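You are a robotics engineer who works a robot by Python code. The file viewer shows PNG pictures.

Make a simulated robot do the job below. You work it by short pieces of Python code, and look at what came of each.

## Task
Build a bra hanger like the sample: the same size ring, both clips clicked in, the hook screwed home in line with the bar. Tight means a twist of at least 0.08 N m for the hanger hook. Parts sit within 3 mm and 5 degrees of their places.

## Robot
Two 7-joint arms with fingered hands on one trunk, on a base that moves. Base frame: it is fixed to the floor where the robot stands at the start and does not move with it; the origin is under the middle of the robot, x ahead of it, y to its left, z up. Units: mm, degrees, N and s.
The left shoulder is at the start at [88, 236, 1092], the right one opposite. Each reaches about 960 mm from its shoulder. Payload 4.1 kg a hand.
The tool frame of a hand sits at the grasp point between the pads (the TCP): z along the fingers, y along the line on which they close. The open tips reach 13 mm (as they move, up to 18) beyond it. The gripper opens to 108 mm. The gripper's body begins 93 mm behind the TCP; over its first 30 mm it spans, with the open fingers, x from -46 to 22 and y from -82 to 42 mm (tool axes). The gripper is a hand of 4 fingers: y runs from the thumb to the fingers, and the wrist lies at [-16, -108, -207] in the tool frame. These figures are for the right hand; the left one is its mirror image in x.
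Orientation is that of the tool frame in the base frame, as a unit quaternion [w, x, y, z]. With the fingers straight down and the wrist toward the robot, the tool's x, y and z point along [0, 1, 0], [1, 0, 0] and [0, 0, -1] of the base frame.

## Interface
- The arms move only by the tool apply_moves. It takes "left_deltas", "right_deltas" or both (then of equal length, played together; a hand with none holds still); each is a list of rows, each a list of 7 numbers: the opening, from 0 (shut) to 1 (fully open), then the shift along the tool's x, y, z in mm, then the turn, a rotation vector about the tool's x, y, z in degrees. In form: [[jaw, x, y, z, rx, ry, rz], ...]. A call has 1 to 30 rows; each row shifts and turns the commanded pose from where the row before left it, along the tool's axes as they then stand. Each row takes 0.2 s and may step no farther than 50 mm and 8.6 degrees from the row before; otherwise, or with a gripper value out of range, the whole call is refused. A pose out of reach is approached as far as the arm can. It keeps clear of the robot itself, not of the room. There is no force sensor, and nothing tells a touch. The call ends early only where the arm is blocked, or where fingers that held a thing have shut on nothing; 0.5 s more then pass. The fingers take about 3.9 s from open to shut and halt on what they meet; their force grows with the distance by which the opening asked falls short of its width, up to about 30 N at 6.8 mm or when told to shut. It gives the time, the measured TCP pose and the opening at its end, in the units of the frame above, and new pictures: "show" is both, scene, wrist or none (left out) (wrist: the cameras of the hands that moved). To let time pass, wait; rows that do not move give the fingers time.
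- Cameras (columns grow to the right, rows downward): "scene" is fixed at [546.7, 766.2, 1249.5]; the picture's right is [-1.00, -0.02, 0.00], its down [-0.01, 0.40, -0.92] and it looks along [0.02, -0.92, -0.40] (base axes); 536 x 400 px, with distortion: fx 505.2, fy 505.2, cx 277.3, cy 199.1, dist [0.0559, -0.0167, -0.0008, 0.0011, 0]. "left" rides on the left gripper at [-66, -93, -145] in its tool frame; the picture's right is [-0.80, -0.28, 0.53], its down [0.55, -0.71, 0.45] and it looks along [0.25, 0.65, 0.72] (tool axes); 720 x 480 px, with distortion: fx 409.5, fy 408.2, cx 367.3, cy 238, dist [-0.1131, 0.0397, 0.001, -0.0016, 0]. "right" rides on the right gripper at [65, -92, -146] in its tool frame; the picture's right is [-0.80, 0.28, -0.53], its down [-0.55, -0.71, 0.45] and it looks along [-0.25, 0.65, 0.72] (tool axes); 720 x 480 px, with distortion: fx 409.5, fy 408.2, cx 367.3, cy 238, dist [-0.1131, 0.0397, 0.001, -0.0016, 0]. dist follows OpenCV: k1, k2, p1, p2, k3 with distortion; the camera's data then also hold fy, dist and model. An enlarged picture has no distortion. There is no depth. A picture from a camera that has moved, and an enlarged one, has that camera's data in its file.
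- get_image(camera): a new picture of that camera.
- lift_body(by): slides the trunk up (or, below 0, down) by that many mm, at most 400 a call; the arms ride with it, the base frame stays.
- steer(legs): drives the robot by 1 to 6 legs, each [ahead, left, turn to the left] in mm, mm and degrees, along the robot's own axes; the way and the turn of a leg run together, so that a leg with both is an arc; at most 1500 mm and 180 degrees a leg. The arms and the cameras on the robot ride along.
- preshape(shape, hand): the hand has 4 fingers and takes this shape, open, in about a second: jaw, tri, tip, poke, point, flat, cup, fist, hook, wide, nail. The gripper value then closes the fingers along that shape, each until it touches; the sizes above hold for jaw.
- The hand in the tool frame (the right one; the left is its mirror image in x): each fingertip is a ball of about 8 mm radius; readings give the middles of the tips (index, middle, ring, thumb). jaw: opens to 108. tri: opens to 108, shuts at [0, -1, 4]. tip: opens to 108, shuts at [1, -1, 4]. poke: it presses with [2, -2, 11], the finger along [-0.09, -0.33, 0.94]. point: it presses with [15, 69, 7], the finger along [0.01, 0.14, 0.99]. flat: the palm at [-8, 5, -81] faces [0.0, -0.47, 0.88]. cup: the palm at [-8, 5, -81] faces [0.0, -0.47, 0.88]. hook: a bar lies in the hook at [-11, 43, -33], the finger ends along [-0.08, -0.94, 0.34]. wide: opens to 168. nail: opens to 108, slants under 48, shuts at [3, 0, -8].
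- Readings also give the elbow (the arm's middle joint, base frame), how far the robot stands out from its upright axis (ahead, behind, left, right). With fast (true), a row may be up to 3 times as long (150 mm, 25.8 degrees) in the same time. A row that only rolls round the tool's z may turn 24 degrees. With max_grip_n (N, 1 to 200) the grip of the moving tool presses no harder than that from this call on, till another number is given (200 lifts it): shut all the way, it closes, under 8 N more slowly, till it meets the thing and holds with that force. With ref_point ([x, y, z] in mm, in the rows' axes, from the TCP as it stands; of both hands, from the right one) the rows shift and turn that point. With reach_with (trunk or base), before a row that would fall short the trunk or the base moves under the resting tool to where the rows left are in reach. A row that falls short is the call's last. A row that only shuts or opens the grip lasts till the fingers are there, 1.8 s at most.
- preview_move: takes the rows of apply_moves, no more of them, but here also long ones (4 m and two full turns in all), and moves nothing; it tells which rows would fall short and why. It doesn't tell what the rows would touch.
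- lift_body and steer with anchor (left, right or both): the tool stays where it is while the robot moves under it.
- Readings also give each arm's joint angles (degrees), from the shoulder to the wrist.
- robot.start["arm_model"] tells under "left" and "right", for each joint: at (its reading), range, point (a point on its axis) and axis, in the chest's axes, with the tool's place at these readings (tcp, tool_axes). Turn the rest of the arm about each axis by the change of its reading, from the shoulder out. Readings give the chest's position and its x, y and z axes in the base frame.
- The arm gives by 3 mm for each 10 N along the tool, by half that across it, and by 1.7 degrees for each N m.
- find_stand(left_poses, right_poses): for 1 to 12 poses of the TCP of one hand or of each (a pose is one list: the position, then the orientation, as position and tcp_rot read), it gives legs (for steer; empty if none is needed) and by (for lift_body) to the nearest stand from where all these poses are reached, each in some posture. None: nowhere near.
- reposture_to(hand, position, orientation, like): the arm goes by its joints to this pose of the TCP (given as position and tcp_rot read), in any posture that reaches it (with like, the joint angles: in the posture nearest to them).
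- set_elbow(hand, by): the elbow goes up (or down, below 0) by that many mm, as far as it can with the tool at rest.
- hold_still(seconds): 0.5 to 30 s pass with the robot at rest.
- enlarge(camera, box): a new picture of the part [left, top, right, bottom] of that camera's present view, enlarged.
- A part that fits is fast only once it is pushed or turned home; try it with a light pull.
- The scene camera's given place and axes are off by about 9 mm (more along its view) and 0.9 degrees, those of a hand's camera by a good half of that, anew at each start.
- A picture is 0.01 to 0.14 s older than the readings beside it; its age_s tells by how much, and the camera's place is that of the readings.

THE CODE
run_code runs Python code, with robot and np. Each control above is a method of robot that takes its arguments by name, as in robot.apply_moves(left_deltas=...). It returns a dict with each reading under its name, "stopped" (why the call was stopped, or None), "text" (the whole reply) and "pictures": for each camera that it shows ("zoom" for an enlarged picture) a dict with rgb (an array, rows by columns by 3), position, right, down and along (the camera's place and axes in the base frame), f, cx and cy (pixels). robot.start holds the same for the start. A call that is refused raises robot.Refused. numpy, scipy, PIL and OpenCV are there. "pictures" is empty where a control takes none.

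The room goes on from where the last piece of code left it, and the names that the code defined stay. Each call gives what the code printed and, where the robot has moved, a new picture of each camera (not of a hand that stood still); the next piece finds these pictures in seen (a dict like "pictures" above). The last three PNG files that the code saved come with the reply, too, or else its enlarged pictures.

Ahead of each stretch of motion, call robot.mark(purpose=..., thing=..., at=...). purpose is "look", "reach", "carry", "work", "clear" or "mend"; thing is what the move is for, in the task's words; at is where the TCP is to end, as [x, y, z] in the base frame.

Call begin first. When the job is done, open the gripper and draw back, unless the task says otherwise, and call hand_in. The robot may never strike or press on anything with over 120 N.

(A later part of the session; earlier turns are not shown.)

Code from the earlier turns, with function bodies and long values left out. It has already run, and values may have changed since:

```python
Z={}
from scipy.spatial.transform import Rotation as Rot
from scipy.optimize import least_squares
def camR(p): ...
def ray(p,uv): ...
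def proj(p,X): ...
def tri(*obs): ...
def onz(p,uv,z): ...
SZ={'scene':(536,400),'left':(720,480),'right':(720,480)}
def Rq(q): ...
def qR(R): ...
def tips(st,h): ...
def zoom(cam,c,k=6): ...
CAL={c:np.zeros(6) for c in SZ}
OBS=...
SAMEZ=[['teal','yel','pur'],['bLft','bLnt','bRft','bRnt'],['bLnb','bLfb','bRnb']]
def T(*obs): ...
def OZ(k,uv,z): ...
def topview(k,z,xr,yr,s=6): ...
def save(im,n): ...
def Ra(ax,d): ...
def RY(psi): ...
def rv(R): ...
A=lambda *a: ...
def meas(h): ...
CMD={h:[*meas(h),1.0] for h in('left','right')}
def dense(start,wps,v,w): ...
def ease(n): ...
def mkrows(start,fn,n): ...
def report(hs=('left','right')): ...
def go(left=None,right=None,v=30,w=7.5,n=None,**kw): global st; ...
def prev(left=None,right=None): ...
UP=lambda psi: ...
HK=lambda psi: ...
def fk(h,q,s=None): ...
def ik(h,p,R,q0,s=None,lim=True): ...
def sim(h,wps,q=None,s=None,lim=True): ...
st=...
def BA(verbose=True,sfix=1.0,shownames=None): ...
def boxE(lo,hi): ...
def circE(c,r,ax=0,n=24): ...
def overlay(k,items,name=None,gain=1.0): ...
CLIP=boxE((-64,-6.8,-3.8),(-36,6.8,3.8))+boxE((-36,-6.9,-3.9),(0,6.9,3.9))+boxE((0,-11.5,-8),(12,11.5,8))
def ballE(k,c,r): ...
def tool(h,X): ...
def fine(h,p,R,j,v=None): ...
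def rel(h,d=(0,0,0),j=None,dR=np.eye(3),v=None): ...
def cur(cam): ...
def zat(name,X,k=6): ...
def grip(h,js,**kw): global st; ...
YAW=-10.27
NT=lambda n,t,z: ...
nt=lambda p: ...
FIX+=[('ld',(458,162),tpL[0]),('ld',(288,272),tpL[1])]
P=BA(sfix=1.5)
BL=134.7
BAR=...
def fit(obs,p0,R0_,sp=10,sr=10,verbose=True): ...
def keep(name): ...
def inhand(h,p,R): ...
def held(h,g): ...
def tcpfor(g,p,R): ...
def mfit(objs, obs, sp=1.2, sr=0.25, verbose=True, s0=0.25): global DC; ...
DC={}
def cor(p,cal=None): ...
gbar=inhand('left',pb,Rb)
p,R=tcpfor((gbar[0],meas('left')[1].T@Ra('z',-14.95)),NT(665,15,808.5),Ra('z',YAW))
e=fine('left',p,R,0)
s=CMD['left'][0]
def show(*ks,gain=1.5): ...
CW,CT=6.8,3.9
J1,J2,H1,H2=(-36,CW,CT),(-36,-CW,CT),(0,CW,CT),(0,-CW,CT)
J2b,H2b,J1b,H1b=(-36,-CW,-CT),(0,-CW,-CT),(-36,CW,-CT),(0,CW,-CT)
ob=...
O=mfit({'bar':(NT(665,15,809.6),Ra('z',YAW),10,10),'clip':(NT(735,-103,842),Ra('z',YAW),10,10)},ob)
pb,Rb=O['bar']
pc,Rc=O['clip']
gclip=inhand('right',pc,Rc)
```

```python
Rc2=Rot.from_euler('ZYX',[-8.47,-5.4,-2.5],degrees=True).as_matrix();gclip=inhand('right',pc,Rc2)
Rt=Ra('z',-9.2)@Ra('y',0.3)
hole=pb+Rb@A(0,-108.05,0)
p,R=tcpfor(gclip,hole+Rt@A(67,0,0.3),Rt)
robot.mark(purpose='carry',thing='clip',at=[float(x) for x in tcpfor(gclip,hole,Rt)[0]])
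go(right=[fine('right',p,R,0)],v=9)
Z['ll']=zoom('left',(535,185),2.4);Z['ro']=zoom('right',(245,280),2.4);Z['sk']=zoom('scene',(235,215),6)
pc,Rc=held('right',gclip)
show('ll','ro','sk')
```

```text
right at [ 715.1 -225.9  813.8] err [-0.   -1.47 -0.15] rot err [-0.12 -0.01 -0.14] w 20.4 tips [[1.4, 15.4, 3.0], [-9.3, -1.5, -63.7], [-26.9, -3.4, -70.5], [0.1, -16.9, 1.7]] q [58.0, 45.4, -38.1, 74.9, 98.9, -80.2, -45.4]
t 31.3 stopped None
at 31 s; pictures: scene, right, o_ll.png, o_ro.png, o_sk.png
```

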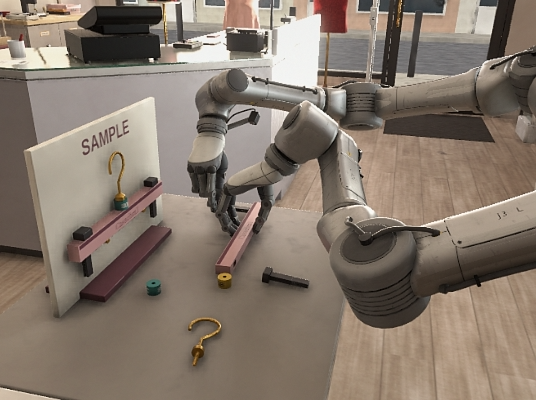

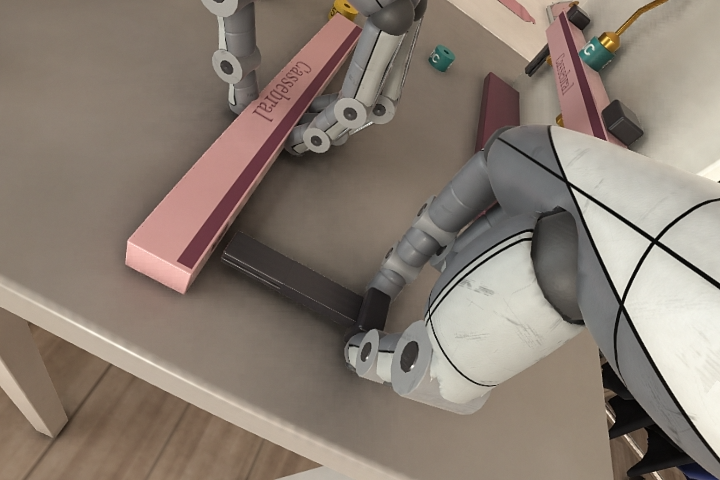

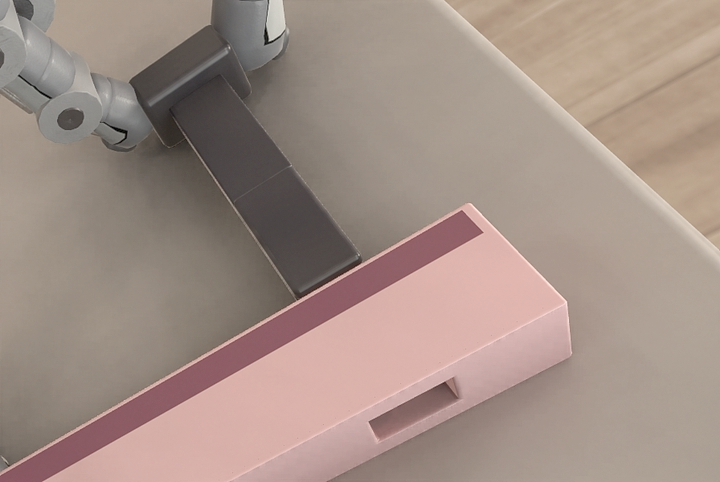

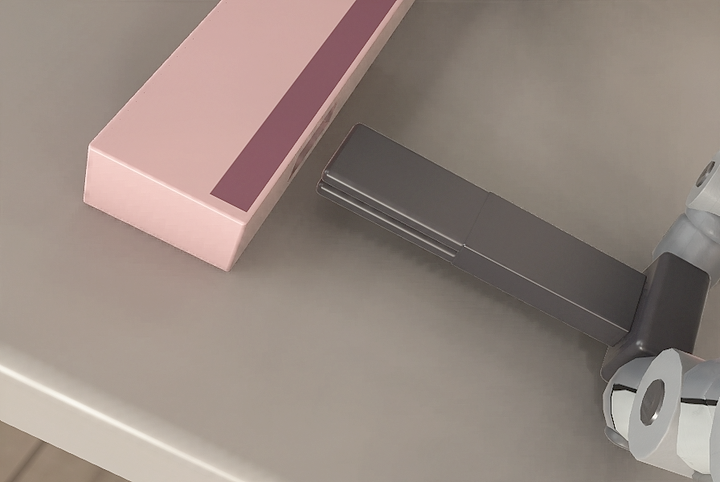

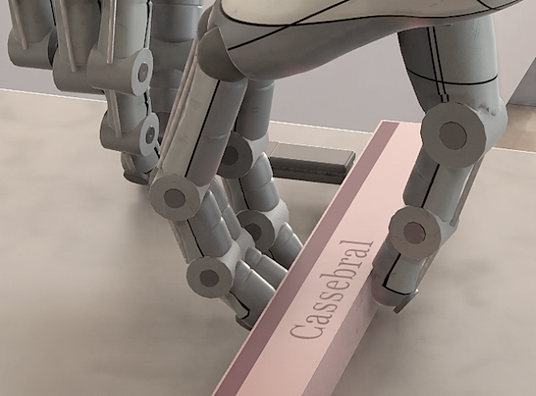

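```python
T1,T2=(-63.5,6.5,3.5),(-63.5,-6.5,3.5)
keep('rp')
ob=[('bar','ll',(470,202),(0,-BL,9)),('bar','ll',(566,302),(-26,-BL,9)),('bar','ll',(572,356),(-26,-BL,-9)),('bar','ll',(0,470),(0,-BL,9),(0,0,9)),
('bar','ro',(246,222),(0,-BL,9)),('bar','ro',(89,146),(-26,-BL,9)),('bar','ro',(83,202),(-26,-BL,-9)),('bar','ro',(227,272),(0,-BL,-9)),('bar','ro',(409,0),(0,-BL,9),(0,0,9)),('bar','ro',(220,0),(-26,-BL,9),(-26,0,9)),
('bar','sj',(190,329),(0,BL,9)),('bar','sj',(248,335),(-26,BL,9)),('bar','sk',(382,120),(0,-BL,9)),('bar','rp',(338,12),(-26,BL,9)),
('clip','ll',(235,203),J1),('clip','ll',(291,166),J2),('clip','ll',(171,108),H1),('clip','ll',(221,74),H2),('clip','ll',(299,292),T1),('clip','ll',(361,257),T2),
('clip','ro',(491,192),J1),('clip','ro',(464,246),J2),('clip','ro',(649,278),H1),('clip','ro',(630,333),H2),('clip','ro',(452,264),J2b),('clip','ro',(357,122),T1),('clip','ro',(324,171),T2),
('clip','sk',(346,165),T1),('clip','sk',(355,152),T2)]
O=mfit({'bar':(pb,Rb,10,10),'clip':(pc,Rc,10,10)},ob)
pb,Rb=O['bar'];pc,Rc=O['clip']
print('tip in bar',(pc+Rc@A(-64,0,0)-pb)@Rb,'head',(pc-pb)@Rb,rv(Rb.T@Rc))
Z['rq']=zoom('right',(225,245),6)
for k in('ll','rq','sk'):overlay(k,[(BAR,pb,Rb),(CLIP,pc,Rc)],gain=1.4)
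```

```text
bar p [ 655.63 -103.03  808.5 ] nt [663.49  15.51 808.5 ] ypr [-9.11  1.26 -0.15] sd [0.58 0.94 0.73 0.1  0.44 0.06]
clip p [ 706.07 -222.64  808.78] nt [734.45 -93.19 808.78] ypr [-9.5   0.45  0.  ] sd [0.61 0.97 0.73 0.84 0.35 0.21]
left [ 0.08  0.4  -0.43 -0.08  0.07 -0.07]
right [-0.22  0.2  -0.42 -0.11  0.04  0.09]
scene [-0.14  0.05 -0.04 -0.   -0.01 -0.  ]
res [-0.24 -0.01  0.11  0.1   0.05  0.07  0.2   0.25  0.51 -0.13 -0.21 -0.23 -0.23  0.31  0.16  0.56 -0.16 -0.34 -0.13  0.35  0.08 -0.11 -0.14  0.12  0.08 -0.08
 -0.09  0.57  0.09 -0.25  0.04  0.12  0.05 -0.32 -0.09 -0.04 -0.29 -0.18 -0.23 -0.14 -0.13 -0.02 -0.19  0.27  0.15 -0.45 -0.04  0.28  0.06  0.19  0.24 -0.04
  0.39  0.11 -0.19]
tip in bar [   4.73 -109.68    0.6 ] head [  68.72 -110.11    1.5 ] [ 0.16 -0.81 -0.39]
at 31 s; pictures: o_ll.png, o_rq.png, o_sk.png
```

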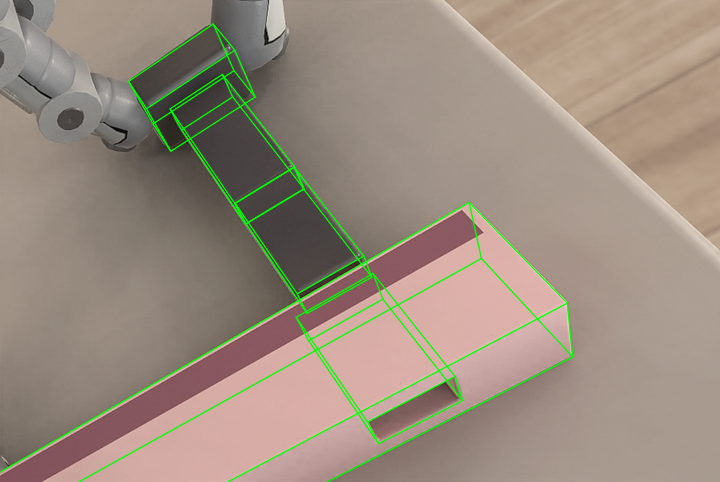

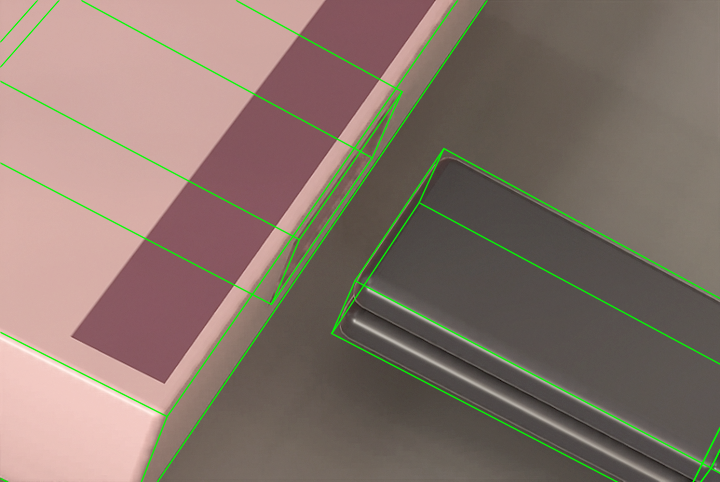

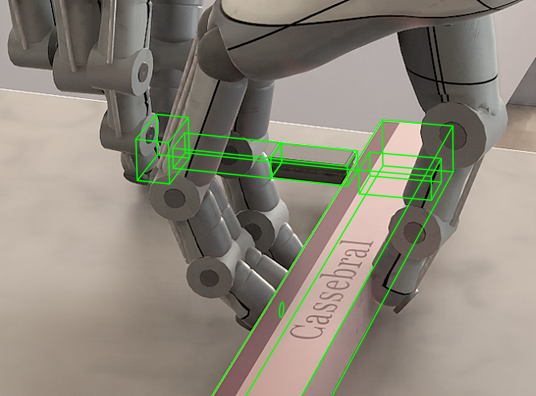

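```python
Rh=Ra('z',-9.11)
go(right=[rel('right',Rh@A(-2,1.7,-0.4)),rel('right',Rh@A(-13,1.7,-0.4))],v=2.5)
Z['lm']=zoom('left',(535,185),2.4);Z['rr']=zoom('right',(245,280),2.4)
for k in('lm','rr'):overlay(k,[(BAR,pb,Rb)],gain=1.4)
```

```text
right at [ 703.1 -219.5  813.9] err [0.57 1.2  0.35] rot err [-0.12 -0.01 -0.14] w 20.4 tips [[1.4, 15.4, 3.0], [-9.3, -1.5, -63.7], [-26.9, -3.4, -70.5], [0.1, -16.9, 1.7]] q [56.5, 46.6, -37.9, 79.2, 98.6, -79.3, -43.0]
t 33.2 stopped None
at 33 s; pictures: scene, right, o_lm.png, o_rr.png
```

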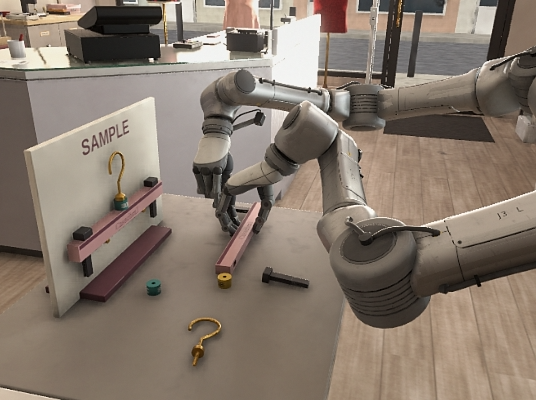

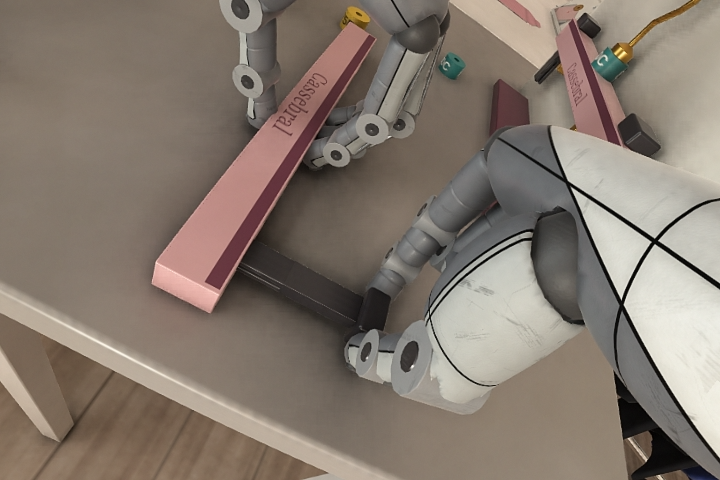

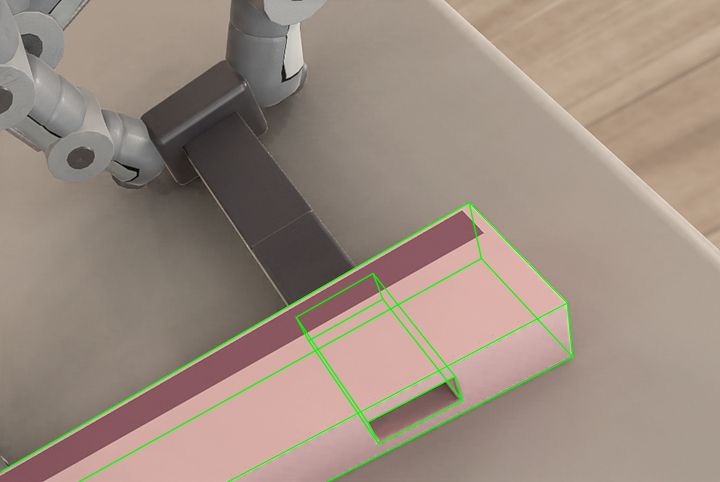

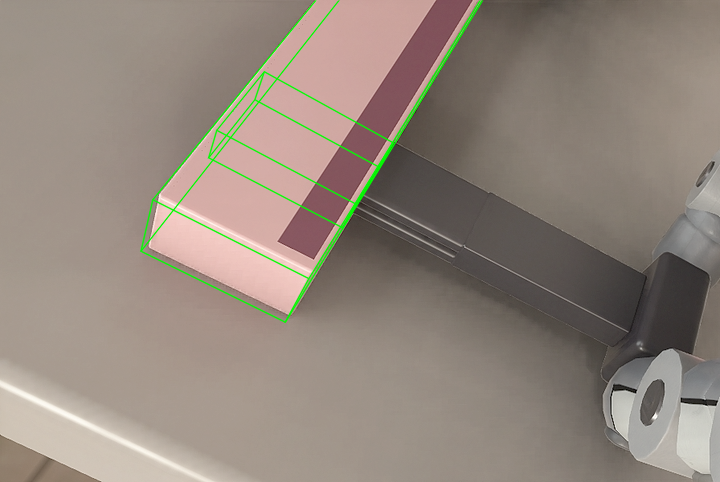

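```python
robot.mark(purpose='work',thing='clip',at=[float(x) for x in CMD['right'][0]+Rh@A(-56,0,0)])
go(right=[rel('right',Rh@A(-50,0.2,0))],v=7)
Z['ln']=zoom('left',(560,230),2.4);Z['rs']=zoom('right',(310,300),2.8)
overlay('ln',[(BAR,pb,Rb)],gain=1.4);show('rs')
```

```text
right at [ 653.8 -212.3  814.6] err [0.6  0.28 1.05] rot err [-0.14 -0.24 -0.14] w 20.4 tips [[1.4, 15.4, 3.0], [-9.3, -1.5, -63.7], [-26.9, -3.4, -70.5], [0.1, -16.9, 1.7]] q [51.3, 51.7, -37.9, 93.3, 98.6, -75.6, -35.8]
t 35.5 stopped None
at 35 s; pictures: scene, right, o_ln.png, o_rs.png
```

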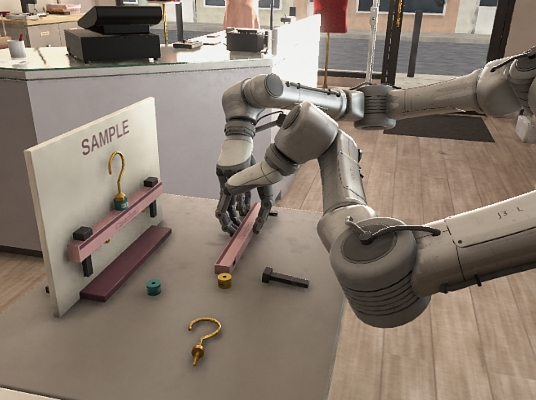

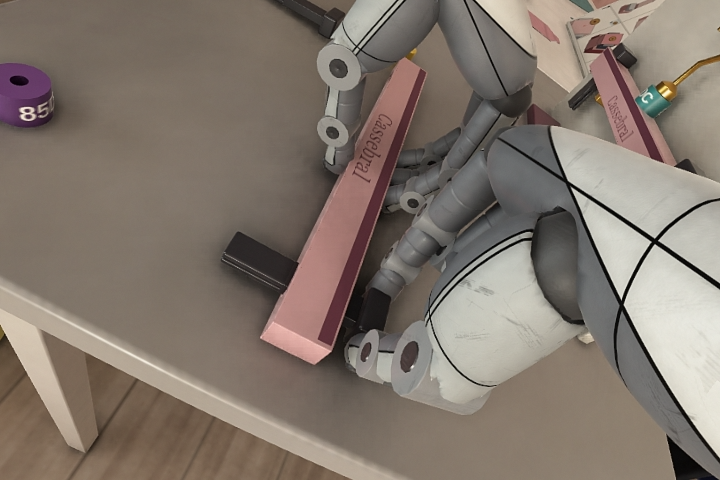

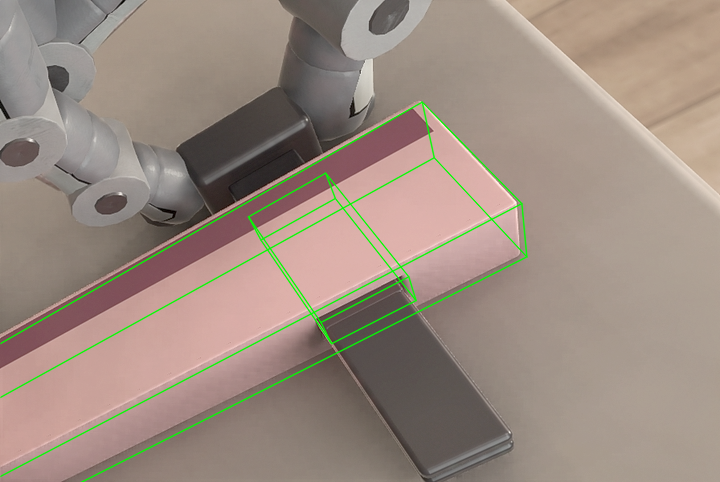

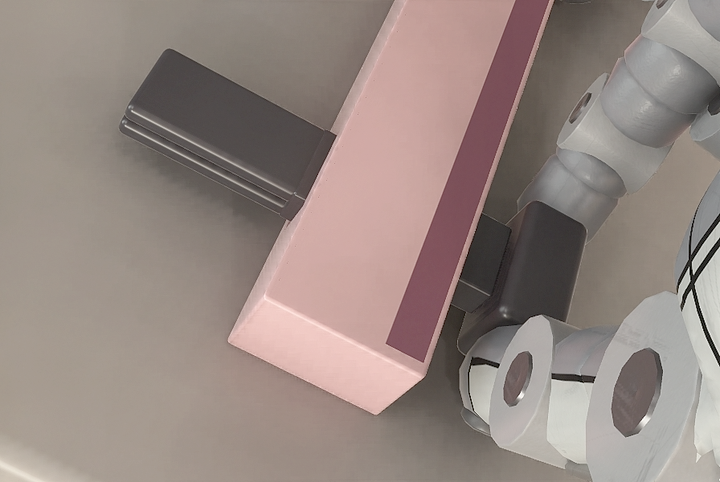

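```python
go(right=[rel('right',Rh@A(-8.5,0,0))],v=2.5)
Z['lo']=zoom('left',(560,230),2.4);Z['rt2']=zoom('right',(310,300),2.8)
print(Z['lm']['position'],Z['ln']['position'],Z['lo']['position'])
overlay('lo',[(BAR,pb,Rb)],gain=1.4);show('rt2')
```

```text
right at [ 646.  -211.1  813.3] err [ 1.2   0.14 -0.25] rot err [-0.14 -0.24 -0.14] w 20.4 tips [[1.4, 15.4, 3.0], [-9.3, -1.5, -63.7], [-26.9, -3.4, -70.5], [0.1, -16.9, 1.7]] q [50.5, 52.5, -37.6, 95.4, 98.5, -75.2, -34.8]
t 37.0 stopped None
[ 538.3 -178.3  959.6] [ 539.5 -178.4  959.7] [ 539.3 -178.2  959.7]
at 37 s; pictures: scene, right, o_lo.png, o_rt2.png
```

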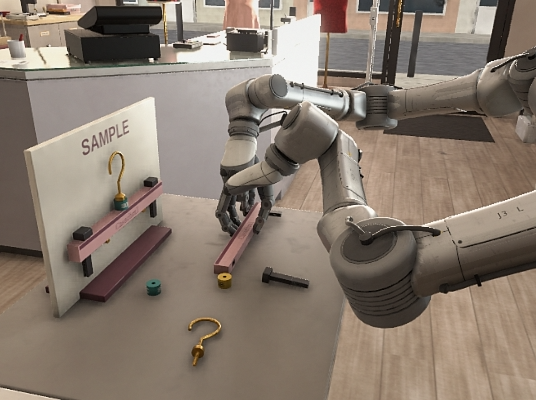

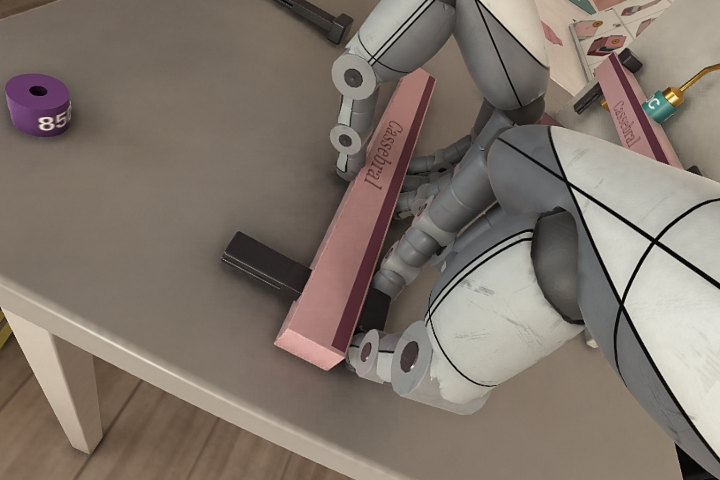

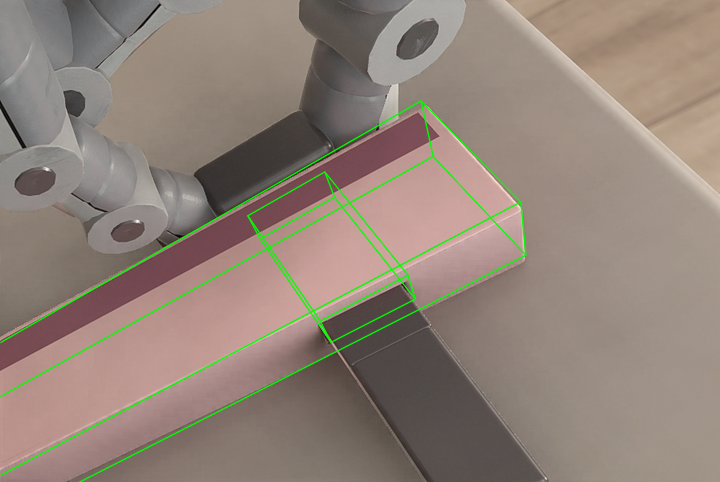

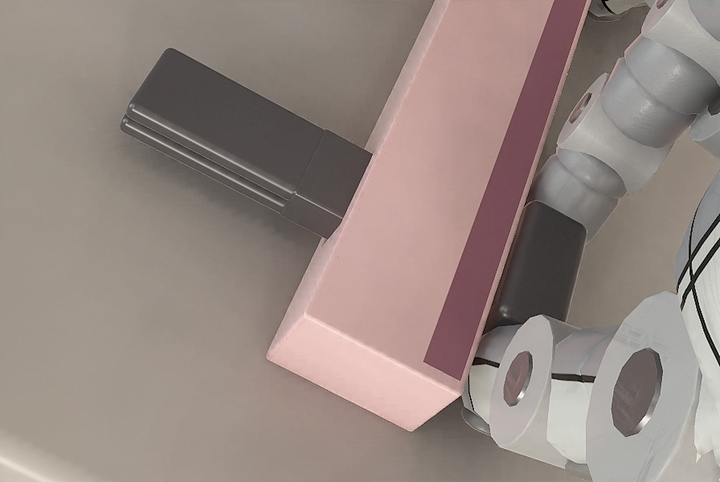

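```python
Z['ru']=zoom('right',(330,305),5);Z['lp']=zoom('left',(555,225),3.6);Z['sl']=zoom('scene',(258,215),8)
show('ru','lp','sl',gain=1.7)
Rs=Ra('z',-10.85)@Ra('y',-90);ps=P['sLft']-Rs@A(0,BL,9)
O=mfit({'bar':(ps,Rs,5,1),'clip':(ps+Rs@A(0,108.05,0),Rs,5,0.3)},[('bar','l3',(133,238),(0,BL,9)),('bar','l3',(179,338),(-26,BL,9)),('bar','l3',(103,182),(0,BL,-9)),('bar','s8',(229,148),(0,BL,9)),('bar','s8',(239,243),(-26,BL,9)),('bar','s8',(159,136),(0,BL,-9)),('bar','l3',(719,46),(-26,BL,9),(-26,0,9)),('bar','s8',(514,0),(-26,BL,9),(-26,0,9)),
('clip','l3',(290,301),J1),('clip','l3',(360,263),J2),('clip','s8',(272,233),J1),('clip','s8',(304,210),J2)])
print('sample joint',(O['clip'][0]+O['clip'][1]@A(-36,0,0)-O['bar'][0])@O['bar'][1])
```

```text
bar p [836.6    0.02 901.23] nt [823.2  149.18 901.23] ypr [ 164.62  -88.91 -174.75] sd [1.42 1.68 1.47 0.44 0.48 0.46]
clip p [855.98 105.88 901.07] nt [823.39 256.8  901.07] ypr [-102.23  -89.88   91.33] sd [1.09 1.85 1.27 0.29 0.3  0.29]
left [ 0.18  0.3  -0.22 -0.21  0.26 -0.64]
scene [-0.04 -0.   -0.03 -0.01  0.    0.  ]
res [ 0.16  0.34 -0.06  0.25  0.05 -0.33 -0.31 -0.17  0.24 -0.04 -0.02  0.11  0.54 -0.48 -0.14  0.16  0.28  0.09  0.06  0.32 -0.25 -0.53]
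sample joint [-35.98 107.76   0.23]
at 37 s; pictures: o_ru.png, o_lp.png, o_sl.png
```

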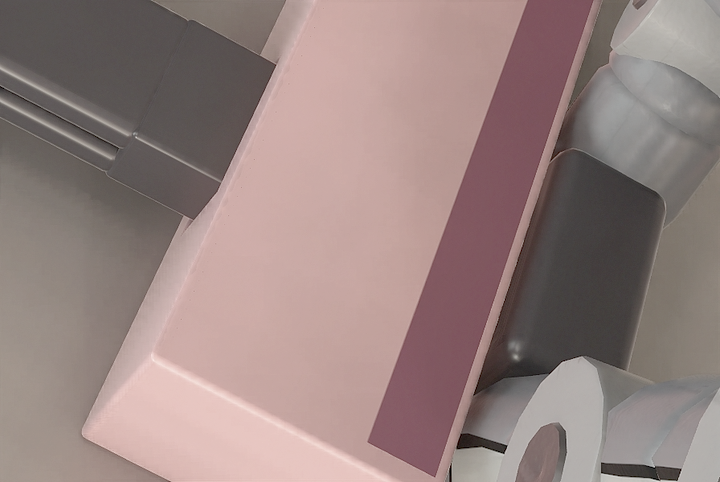

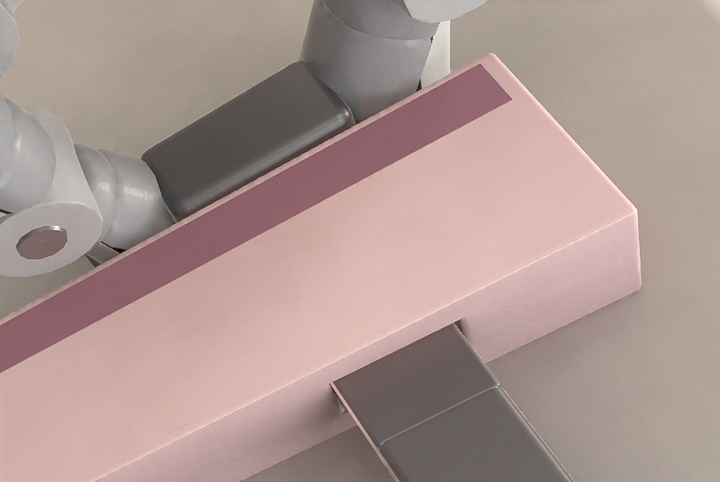

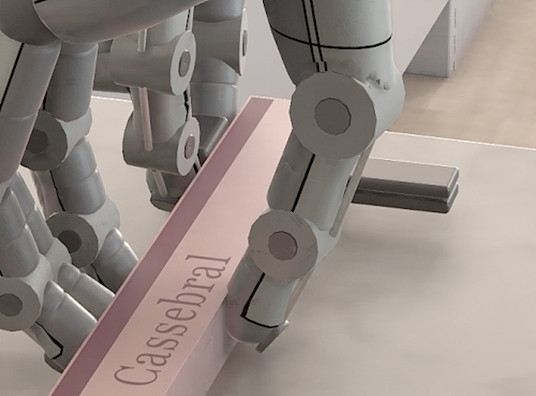

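```python
DC.clear()
ob=[('bar','lp',(491,52),(0,-BL,9)),('bar','lp',(637,209),(-26,-BL,9)),('bar','lp',(642,289),(-26,-BL,-9)),('bar','lp',(0,317),(0,-BL,9),(0,0,9)),('bar','lp',(96,480),(-26,-BL,9),(-26,0,9)),('bar','lp',(243,481),(-26,-BL,-9),(-26,0,-9)),
('bar','ru',(152,357),(-26,-BL,9)),('bar','ru',(80,437),(-26,-BL,-9)),('bar','ru',(598,0),(0,-BL,9),(0,0,9)),('bar','rt2',(460,396),(0,-BL,9)),('bar','rt2',(411,433),(0,-BL,-9)),('bar','sl',(250,96),(0,-BL,9)),('bar','sl',(48,395),(0,-BL,9),(0,0,9)),
('clip','lp',(379,449),J1),('clip','lp',(499,385),J2),('clip','ru',(192,19),J1),('clip','ru',(134,135),J2),('clip','ru',(108,176),J2b),('clip','rt2',(166,47),T1),('clip','rt2',(128,105),T2),('clip','sl',(449,186),T1),('clip','sl',(459,168),T2),('clip','lp',(332,385),J1,H1),('clip','lp',(455,323),J2,H2),('clip','ru',(277,64),J1,H1),('clip','ru',(222,183),J2,H2)]
O=mfit({'bar':(pb,Rb,10,10),'clip':(pb+Rb@A(0,-108,0),Rb,10,10)},ob)
pb,Rb=O['bar'];pc,Rc=O['clip']
print('joint in bar',(pc+Rc@A(-36,0,0)-pb)@Rb,rv(Rb.T@Rc))
def onplane(k,uv,p,R,ax,val):
    o,d=ray(cor(Z[k]),uv);o=(o-p)@R;d=d@R;return o+d*(val-o[ax])/d[ax]
print(onplane('lp',(332,385),pc,Rc,2,3.9),onplane('lp',(455,323),pc,Rc,2,3.9),onplane('ru',(191,219),pc,Rc,2,-3.9))
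```

```text
bar p [ 654.87 -102.51  810.41] nt [662.65  15.89 810.41] ypr [-10.15   0.68   0.54] sd [0.92 0.97 1.42 0.54 0.51 0.31]
clip p [ 637.29 -208.47  809.86] nt [664.25 -91.51 809.86] ypr [-9.17  0.05  0.26] sd [0.61 0.97 1.05 1.07 0.71 0.48]
left [ 0.78  1.08 -0.11 -0.16  0.08  0.02]
right [-0.26 -0.65 -0.51  0.09  0.08  0.06]
scene [-0.29 -0.05  0.03  0.   -0.02 -0.  ]
res [-0.19 -0.17  0.1   0.12  0.01  0.11  0.1  -0.03  0.07 -0.16  0.03 -0.21 -0.12 -0.3   0.28  0.17  0.1  -0.03  0.1   0.03  0.03 -0.13 -0.23  0.16  0.11 -0.26
 -0.24 -0.18 -0.05 -0.42 -0.13  0.35  0.11  0.14  0.36 -0.03  0.21 -0.17 -0.28 -0.32  0.3   0.07  0.17]
joint in bar [ -34.62 -108.02    0.09] [-0.28 -0.62  0.98]
[-27.24   7.11   3.9 ] [-27.36  -7.09   3.9 ] [-27.37  -6.79  -3.9 ]
at 37 s; pictures: none, as the robot has not moved
```

```python
a=T(('lp',(41,243)),('rt2',(582,108)));print((a[0]-pb)@Rb,a[1])
a=T(('lo',(417,38)),('rt2',(517,376)));print((a[0]-pb)@Rb,a[1])
print((tips(st,'right')-pb)@Rb,(tips(st,'left')-pb)@Rb)
```

```text
[  1.73 -80.61  16.88] [0.22 0.22]
[   1.44 -136.1    24.31] [0.11 0.11]
[[   8.98  -92.92    1.62]
 [  24.94 -112.03   66.65]
 [  43.01 -114.39   71.88]
 [   9.84 -125.26    1.84]] [[  4.62 -29.87  -0.46]
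 [  6.45 -11.07   1.  ]
 [  6.63   6.74   3.96]
 [-29.63 -23.79   1.88]]
at 37 s; pictures: none, as the robot has not moved
```

```python
go(right=[rel('right',Rh@A(-4,0,0))],v=2)
Z['rv']=zoom('right',(330,305),5);Z['lq']=zoom('left',(555,225),3.6)
show('rv','lq',gain=1.7)
```

```text
right at [ 641.7 -212.   814.8] err [ 0.85 -1.4   1.25] rot err [-0.15 -0.23 -0.26] w 20.5 tips [[1.4, 15.4, 3.0], [-9.3, -1.5, -63.7], [-26.9, -3.4, -70.5], [0.1, -16.9, 1.7]] q [50.0, 52.8, -37.5, 96.4, 98.4, -74.9, -34.2]
t 37.9 stopped None
at 38 s; pictures: scene, right, o_rv.png, o_lq.png
```

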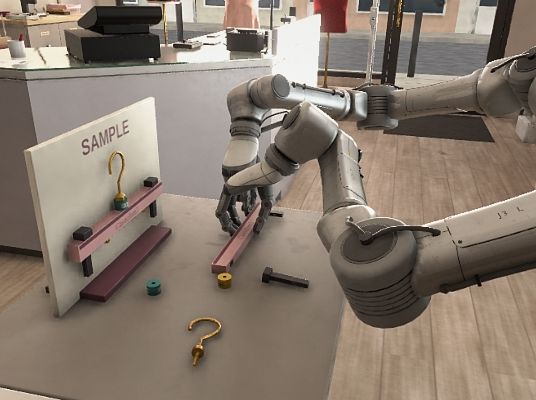

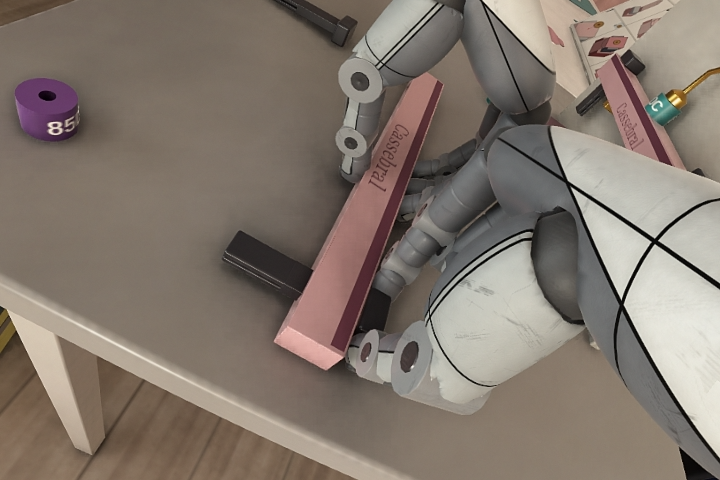

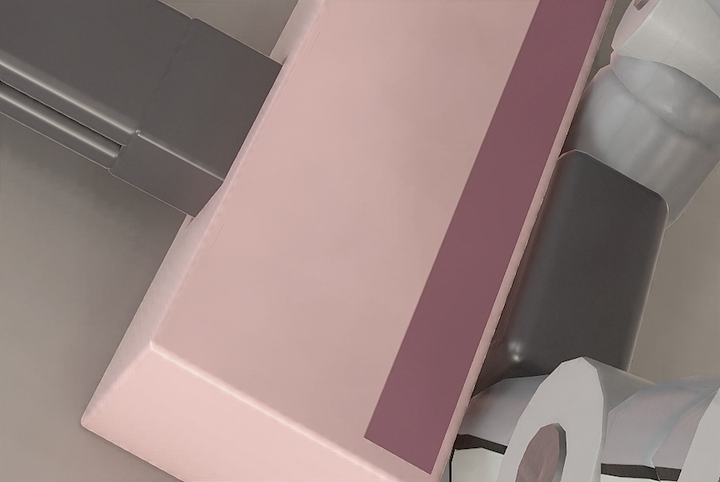

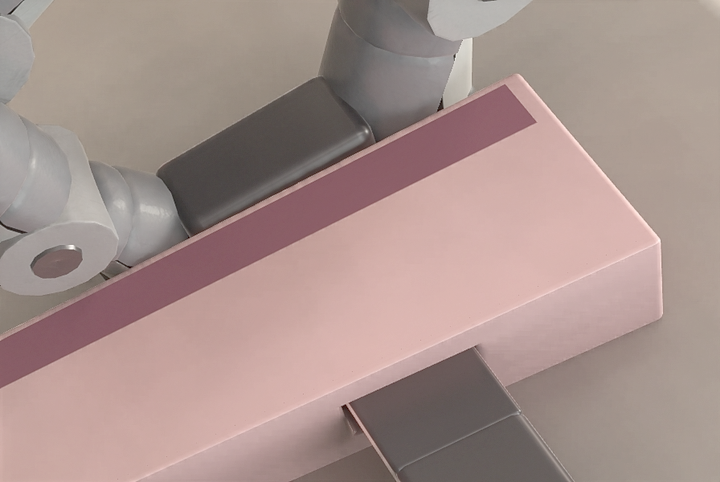

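```python
RA=Ra('z',-19)@Ra('y',-3.7)
O=mfit({'A':(A(583,40,808.6),RA,A(10,10,0.1),A(.2,.2,10))},[('A','s5',(232,308),J1),('A','s5',(243,282),J2),('A','s5',(333,334),T1),('A','s5',(341,305),T2),('A','s5',(123,255),J2,H2),('A','s5',(109,281),J1,H1)])
pA,RA=O['A'];gA=pA+RA@A(8,0,0)
robot.mark(purpose='clear',thing='bar',at=[float(x) for x in CMD['right'][0]+A(0,0,28)])
st=robot.apply_moves(right_deltas=[[0.34,0,0,0,0,0,0],[0.34,0,0,0,0,0,0]],left_deltas=[[0,0,0,0,0,0,0],[0.37,0,0,0,0,0,0]]);CMD['right'][2]=0.34;CMD['left'][2]=0.37;report()
robot.mark(purpose='reach',thing='clip',at=[float(gA[0]),float(gA[1]),814])
go(left=[rel('left',(0,0,28),v=14),(A(gA[0],gA[1],865),RY(-109),0.4)],right=[rel('right',(0,0,28),v=14),rel('right',(-10,-4,32),j=0.5,dR=Ra('z',-30),v=2)])
```

```text
A p [583.76  43.45 808.61] nt [566.66 146.83 808.61] ypr [-12.65  -3.8   -0.11] sd [0.68 1.26 0.1  0.2  0.19 0.46]
scene [ 0.    0.28  0.13 -0.02  0.   -0.  ]
res [ 0.41  0.12  0.53  0.33 -0.67 -0.85 -0.24  0.35  0.27 -0.15]
left at [ 637.7 -122.1  813.7] err [-1.24 -1.53  2.8 ] rot err [-0.25 -0.23 -0.28] w 39.0 tips [[-9.3, 26.5, 5.2], [9.0, 27.6, 3.8], [27.3, 29.6, 1.2], [2.1, -27.7, 1.8]] q [65.0, 13.1, -64.3, 96.6, 28.7, -94.0, 78.3]
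right at [ 641.6 -211.6  815. ] err [ 0.75 -1.    1.45] rot err [-0.   -0.02 -0.14] w 37.4 tips [[-0.1, 26.0, 3.8], [-8.9, -4.0, -51.2], [-27.0, -7.0, -59.8], [-1.9, -28.1, 2.8]] q [50.1, 52.8, -37.6, 96.5, 98.4, -75.0, -34.2]
t 40.4 stopped None
left at [589.   42.2 867.2] err [-2.55  0.5   2.2 ] rot err [-0.06 -0.34 -0.  ] w 41.8 tips [[-8.5, 28.6, 5.2], [9.7, 28.9, 3.9], [27.3, 29.6, 1.2], [1.1, -30.1, 2.8]] q [65.3, 41.5, -48.5, 102.1, 102.6, -78.6, -40.8]
right at [ 630.8 -214.5  846.1] err [-0.05  0.1   0.55] rot err [0.19 0.03 0.2 ] w 53.0 tips [[0.3, 34.1, 4.0], [-8.9, -4.0, -51.2], [-27.0, -7.0, -59.8], [-2.8, -35.1, 2.8]] q [44.9, 60.3, -37.2, 113.6, 79.1, -63.5, 5.9]
t 44.2 stopped None
at 44 s; pictures: scene, right, left
```

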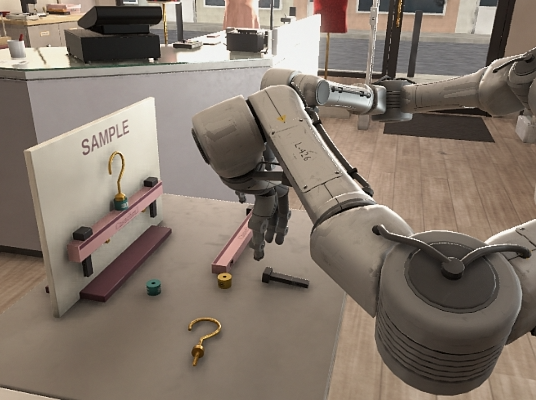

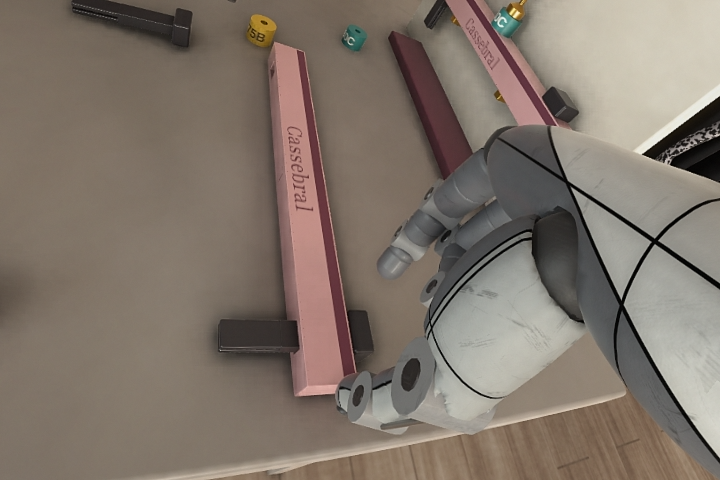

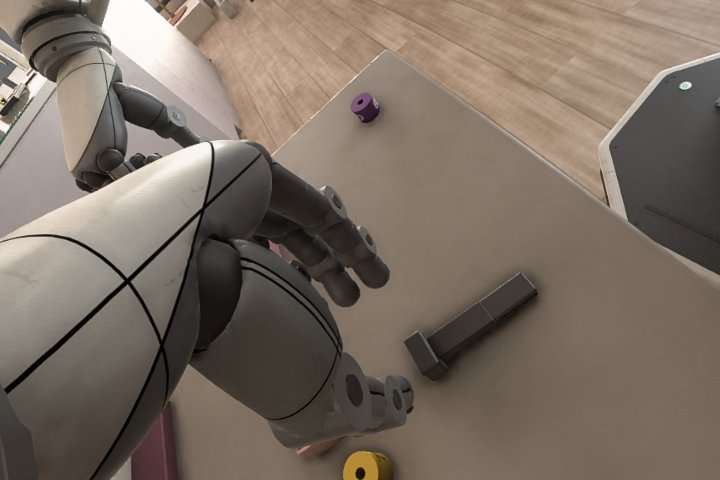

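```python
Z['rw']=zoom('right',(297,350),4);Z['rx']=zoom('right',(305,45),5);Z['lr']=zoom('left',(470,325),4)
show('rw','rx','lr')
Z['ls']=zoom('left',(365,107),6);Z['lt2']=zoom('left',(350,450),6);Z['ry']=zoom('right',(133,30),5);Z['sm']=zoom('scene',(228,258),6)
```

```text
at 44 s; pictures: o_rw.png, o_rx.png, o_lr.png
```

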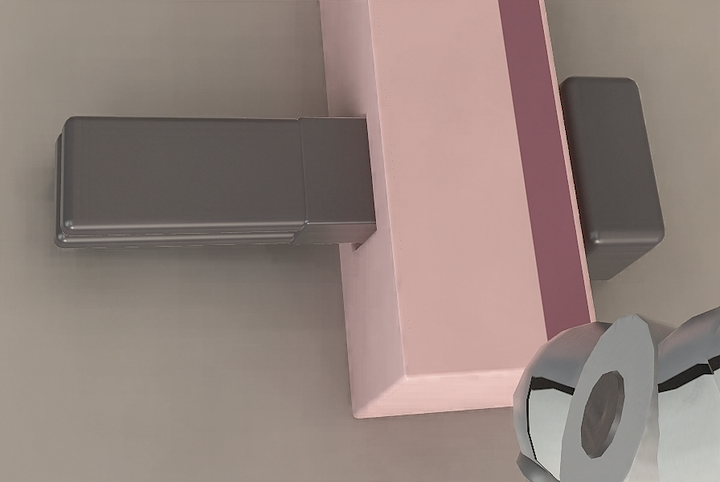

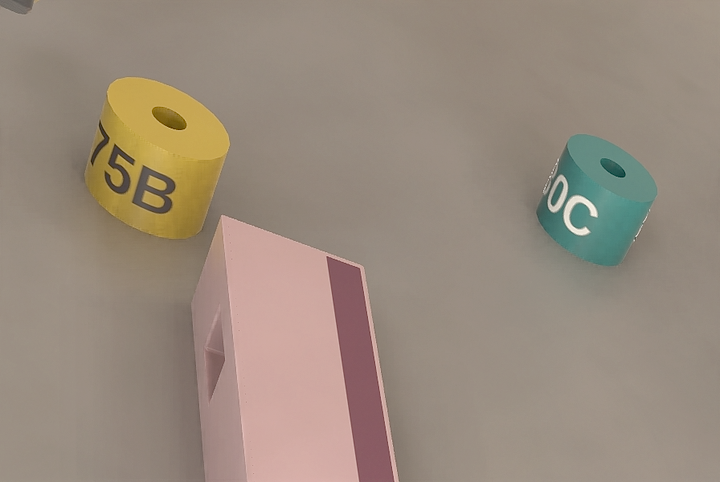

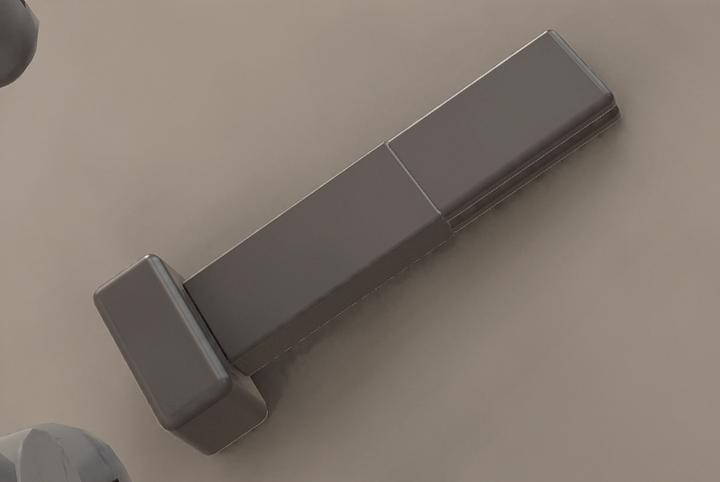

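```python
def side(ks,name='m',gain=1.5):
    ims=[np.clip(255*(Z[k]['rgb']/255.)**(1/gain),0,255).astype(np.uint8) for k in ks];H=max(i.shape[0] for i in ims)
    save(np.hstack([np.pad(i,((0,H-i.shape[0]),(0,0),(0,0))) for i in ims]),name)
show('ls','lt2','ry')
```

```text
at 44 s; pictures: o_ls.png, o_lt2.png, o_ry.png
```

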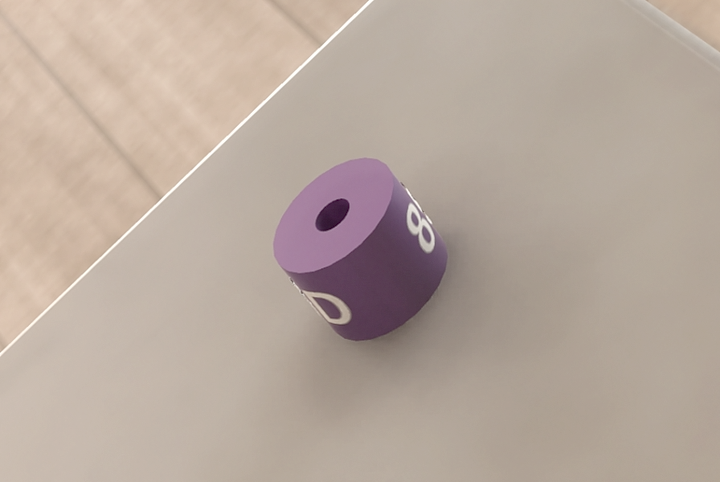

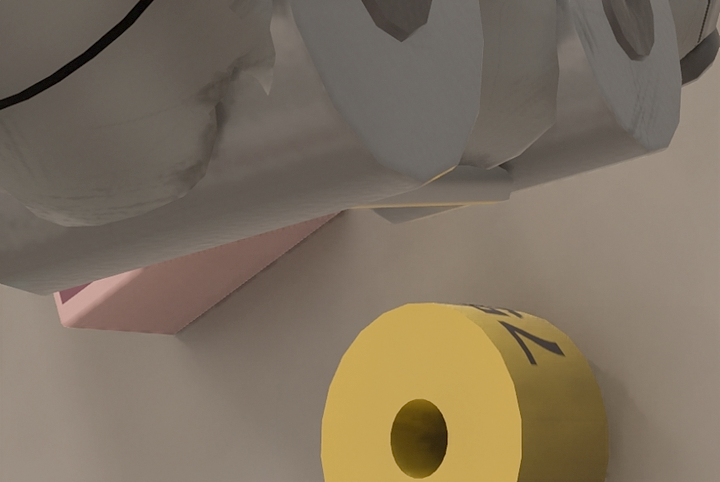

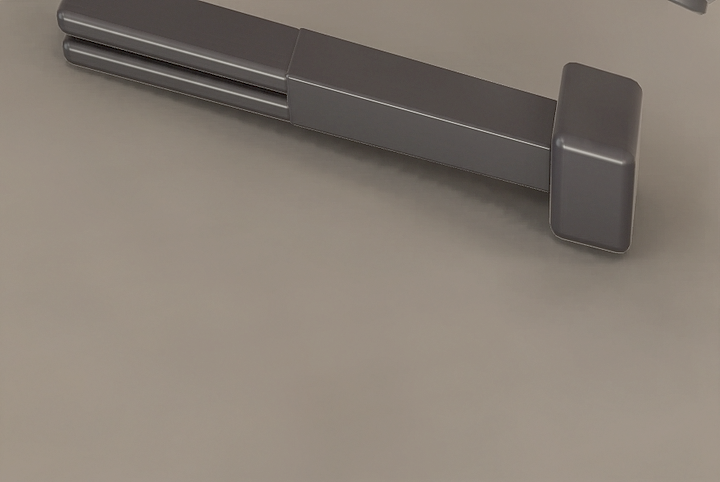

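```python
import inspect
DC.clear()
OBS['yel']+=[('rx',(169,118)),('lt2',(419,438.5))];OBS['teal'].append(('rx',(613,168)));OBS['pur'].append(('ls',(333,214.5)))
OBS['cA1']=[('lr',(444,219)),('ry',(302,28)),('s5',(232,308))];OBS['cA2']=[('lr',(386,142)),('ry',(288,76)),('s5',(243,282))]
OBS['cA4']=[('lr',(183,284)),('ry',(550,149))]
def BA(verbose=True,sfix=1.5,shownames=None,sp=0.8,sr=0.15):
    names=list(OBS)
    key=lambda k:(Z[k]['cam'],)+tuple(np.round(Z[k]['position']/3))
    grp=sorted({key(k) for n in names for k,_ in OBS[n] if Z[k]['cam']!='scene'})
    NP=18+3*len(names)
    x0=np.r_[np.concatenate([CAL[c] for c in SZ]),np.concatenate([tri(*[(cor(Z[k]),uv) for k,uv in OBS[n]])[0] for n in names]),np.zeros(6*len(grp))]
    def res(x,show=False):
        cal={c:x[6*i:6*i+6] for i,c in enumerate(SZ)};P=dict(zip(names,x[18:NP].reshape(-1,3)));G=dict(zip(grp,x[NP:].reshape(-1,6)));r=[];cc={}
        def g(k):
            if k not in cc: cc[k]=cor(Z[k],{Z[k]['cam']:cal[Z[k]['cam']]+G.get(key(k),0)})
            return cc[k]
        for n in names:
            for k,uv in OBS[n]:
                q=g(k);e=(proj(q,P[n])-uv)/q['f']*((P[n]-q['position'])@q['along']);r+=list(e/0.25)
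                if show and np.abs(e).max()>0.5:print(n,k,e)
        for k,uv,X in FIX:
            q=cor(Z[k],cal);e=(proj(q,X)-uv)/q['f']*((X-q['position'])@q['along']);r+=list(e/sfix)
            if show:print('fix',k,e,end='; ')
        for gI in SAMEZ:
            z=np.array([P[n][2] for n in gI]);r+=list((z-z.mean())/0.2)
        for c in SZ:
            s=1 if c=='scene' else .55
            r+=list(cal[c][:3]/(np.array([6,6,10])*s))+list(cal[c][3:]/(0.8*s))
        for v in G.values(): r+=list(v[:3]/sp)+list(v[3:]/sr)
        return np.array(r)
    o=least_squares(res,x0,max_nfev=4)
    if verbose: res(o.x,True)
    for i,c in enumerate(SZ):CAL[c]=o.x[6*i:6*i+6]
    cov=np.linalg.inv(o.jac.T@o.jac);sd=np.sqrt(np.diag(cov))
    P=dict(zip(names,o.x[18:NP].reshape(-1,3)))
    if verbose:
        print(CAL,sd[:18],o.cost);print(o.x[NP:].reshape(-1,6))
        for i,n in enumerate(names):
            if shownames is None or n in shownames:print(n,P[n],sd[18+3*i:21+3*i])
    return P
P=BA(shownames=['teal','yel','pur','bLnb','bRnb','cA1','cA2','cA4','hktip','hkend'])
```

```text
fix rf [ 0.76 -0.23]; fix rf [ 1.4  -0.02]; fix rf [1.19 0.58]; fix lf [-0.36  0.93]; fix lf [-1.04  1.78]; fix lf [-0.78  1.75]; fix s11 [0.91 0.28]; fix s7 [0.77 0.61]; fix st [-1.64  1.05]; fix sa [-0.09  0.29]; fix rh [-0.66  0.78]; fix ld [-0.95 -1.93]; fix ld [-1.22 -1.44]; {'scene': array([-6.89, -6.8 , 10.92,  0.15, -0.46, -1.63]), 'left': array([-6.17, -4.8 , -2.28,  0.12,  0.28,  0.02]), 'right': array([-4.61,  1.36, -2.06,  0.33,  0.24, -0.24])} [1.53 1.02 1.99 0.06 0.1  0.09 0.87 0.74 0.76 0.15 0.18 0.13 0.83 0.8  0.83 0.15 0.16 0.13] 41.548439220896896
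[[ 0.06  0.67  0.03 -0.09  0.03  0.05]
 [ 0.94 -0.41  0.06  0.03  0.15 -0.02]
 [-0.13 -0.85 -0.08  0.13  0.02 -0.02]
 [-0.22 -0.43 -0.06  0.02  0.03  0.  ]
 [-0.16  0.35  0.34 -0.04 -0.01 -0.01]
 [-0.63  0.74 -0.51 -0.09 -0.07 -0.01]
 [ 0.33 -0.58  0.36  0.11  0.05  0.02]
 [-0.35 -0.3  -0.02  0.08 -0.08 -0.04]]
teal [764.27  89.03 816.38] [0.7  0.71 0.75]
yel [657.08  62.12 816.35] [0.52 0.59 0.72]
pur [ 477.65 -164.64  816.36] [0.54 0.57 0.73]
bLnb [766.19  45.6  800.41] [0.7  0.69 0.79]
bRnb [ 717.11 -219.24  800.59] [0.76 0.72 0.82]
hktip [667.99 258.03 809.6 ] [0.71 0.82 0.84]
hkend [689.13 183.27 804.94] [0.66 0.74 0.83]
cA1 [550.77  56.68 809.99] [0.47 0.63 0.76]
cA2 [547.84  43.02 810.05] [0.46 0.62 0.75]
cA4 [582.2   35.54 812.79] [0.47 0.61 0.76]
at 44 s; pictures: none, as the robot has not moved
```

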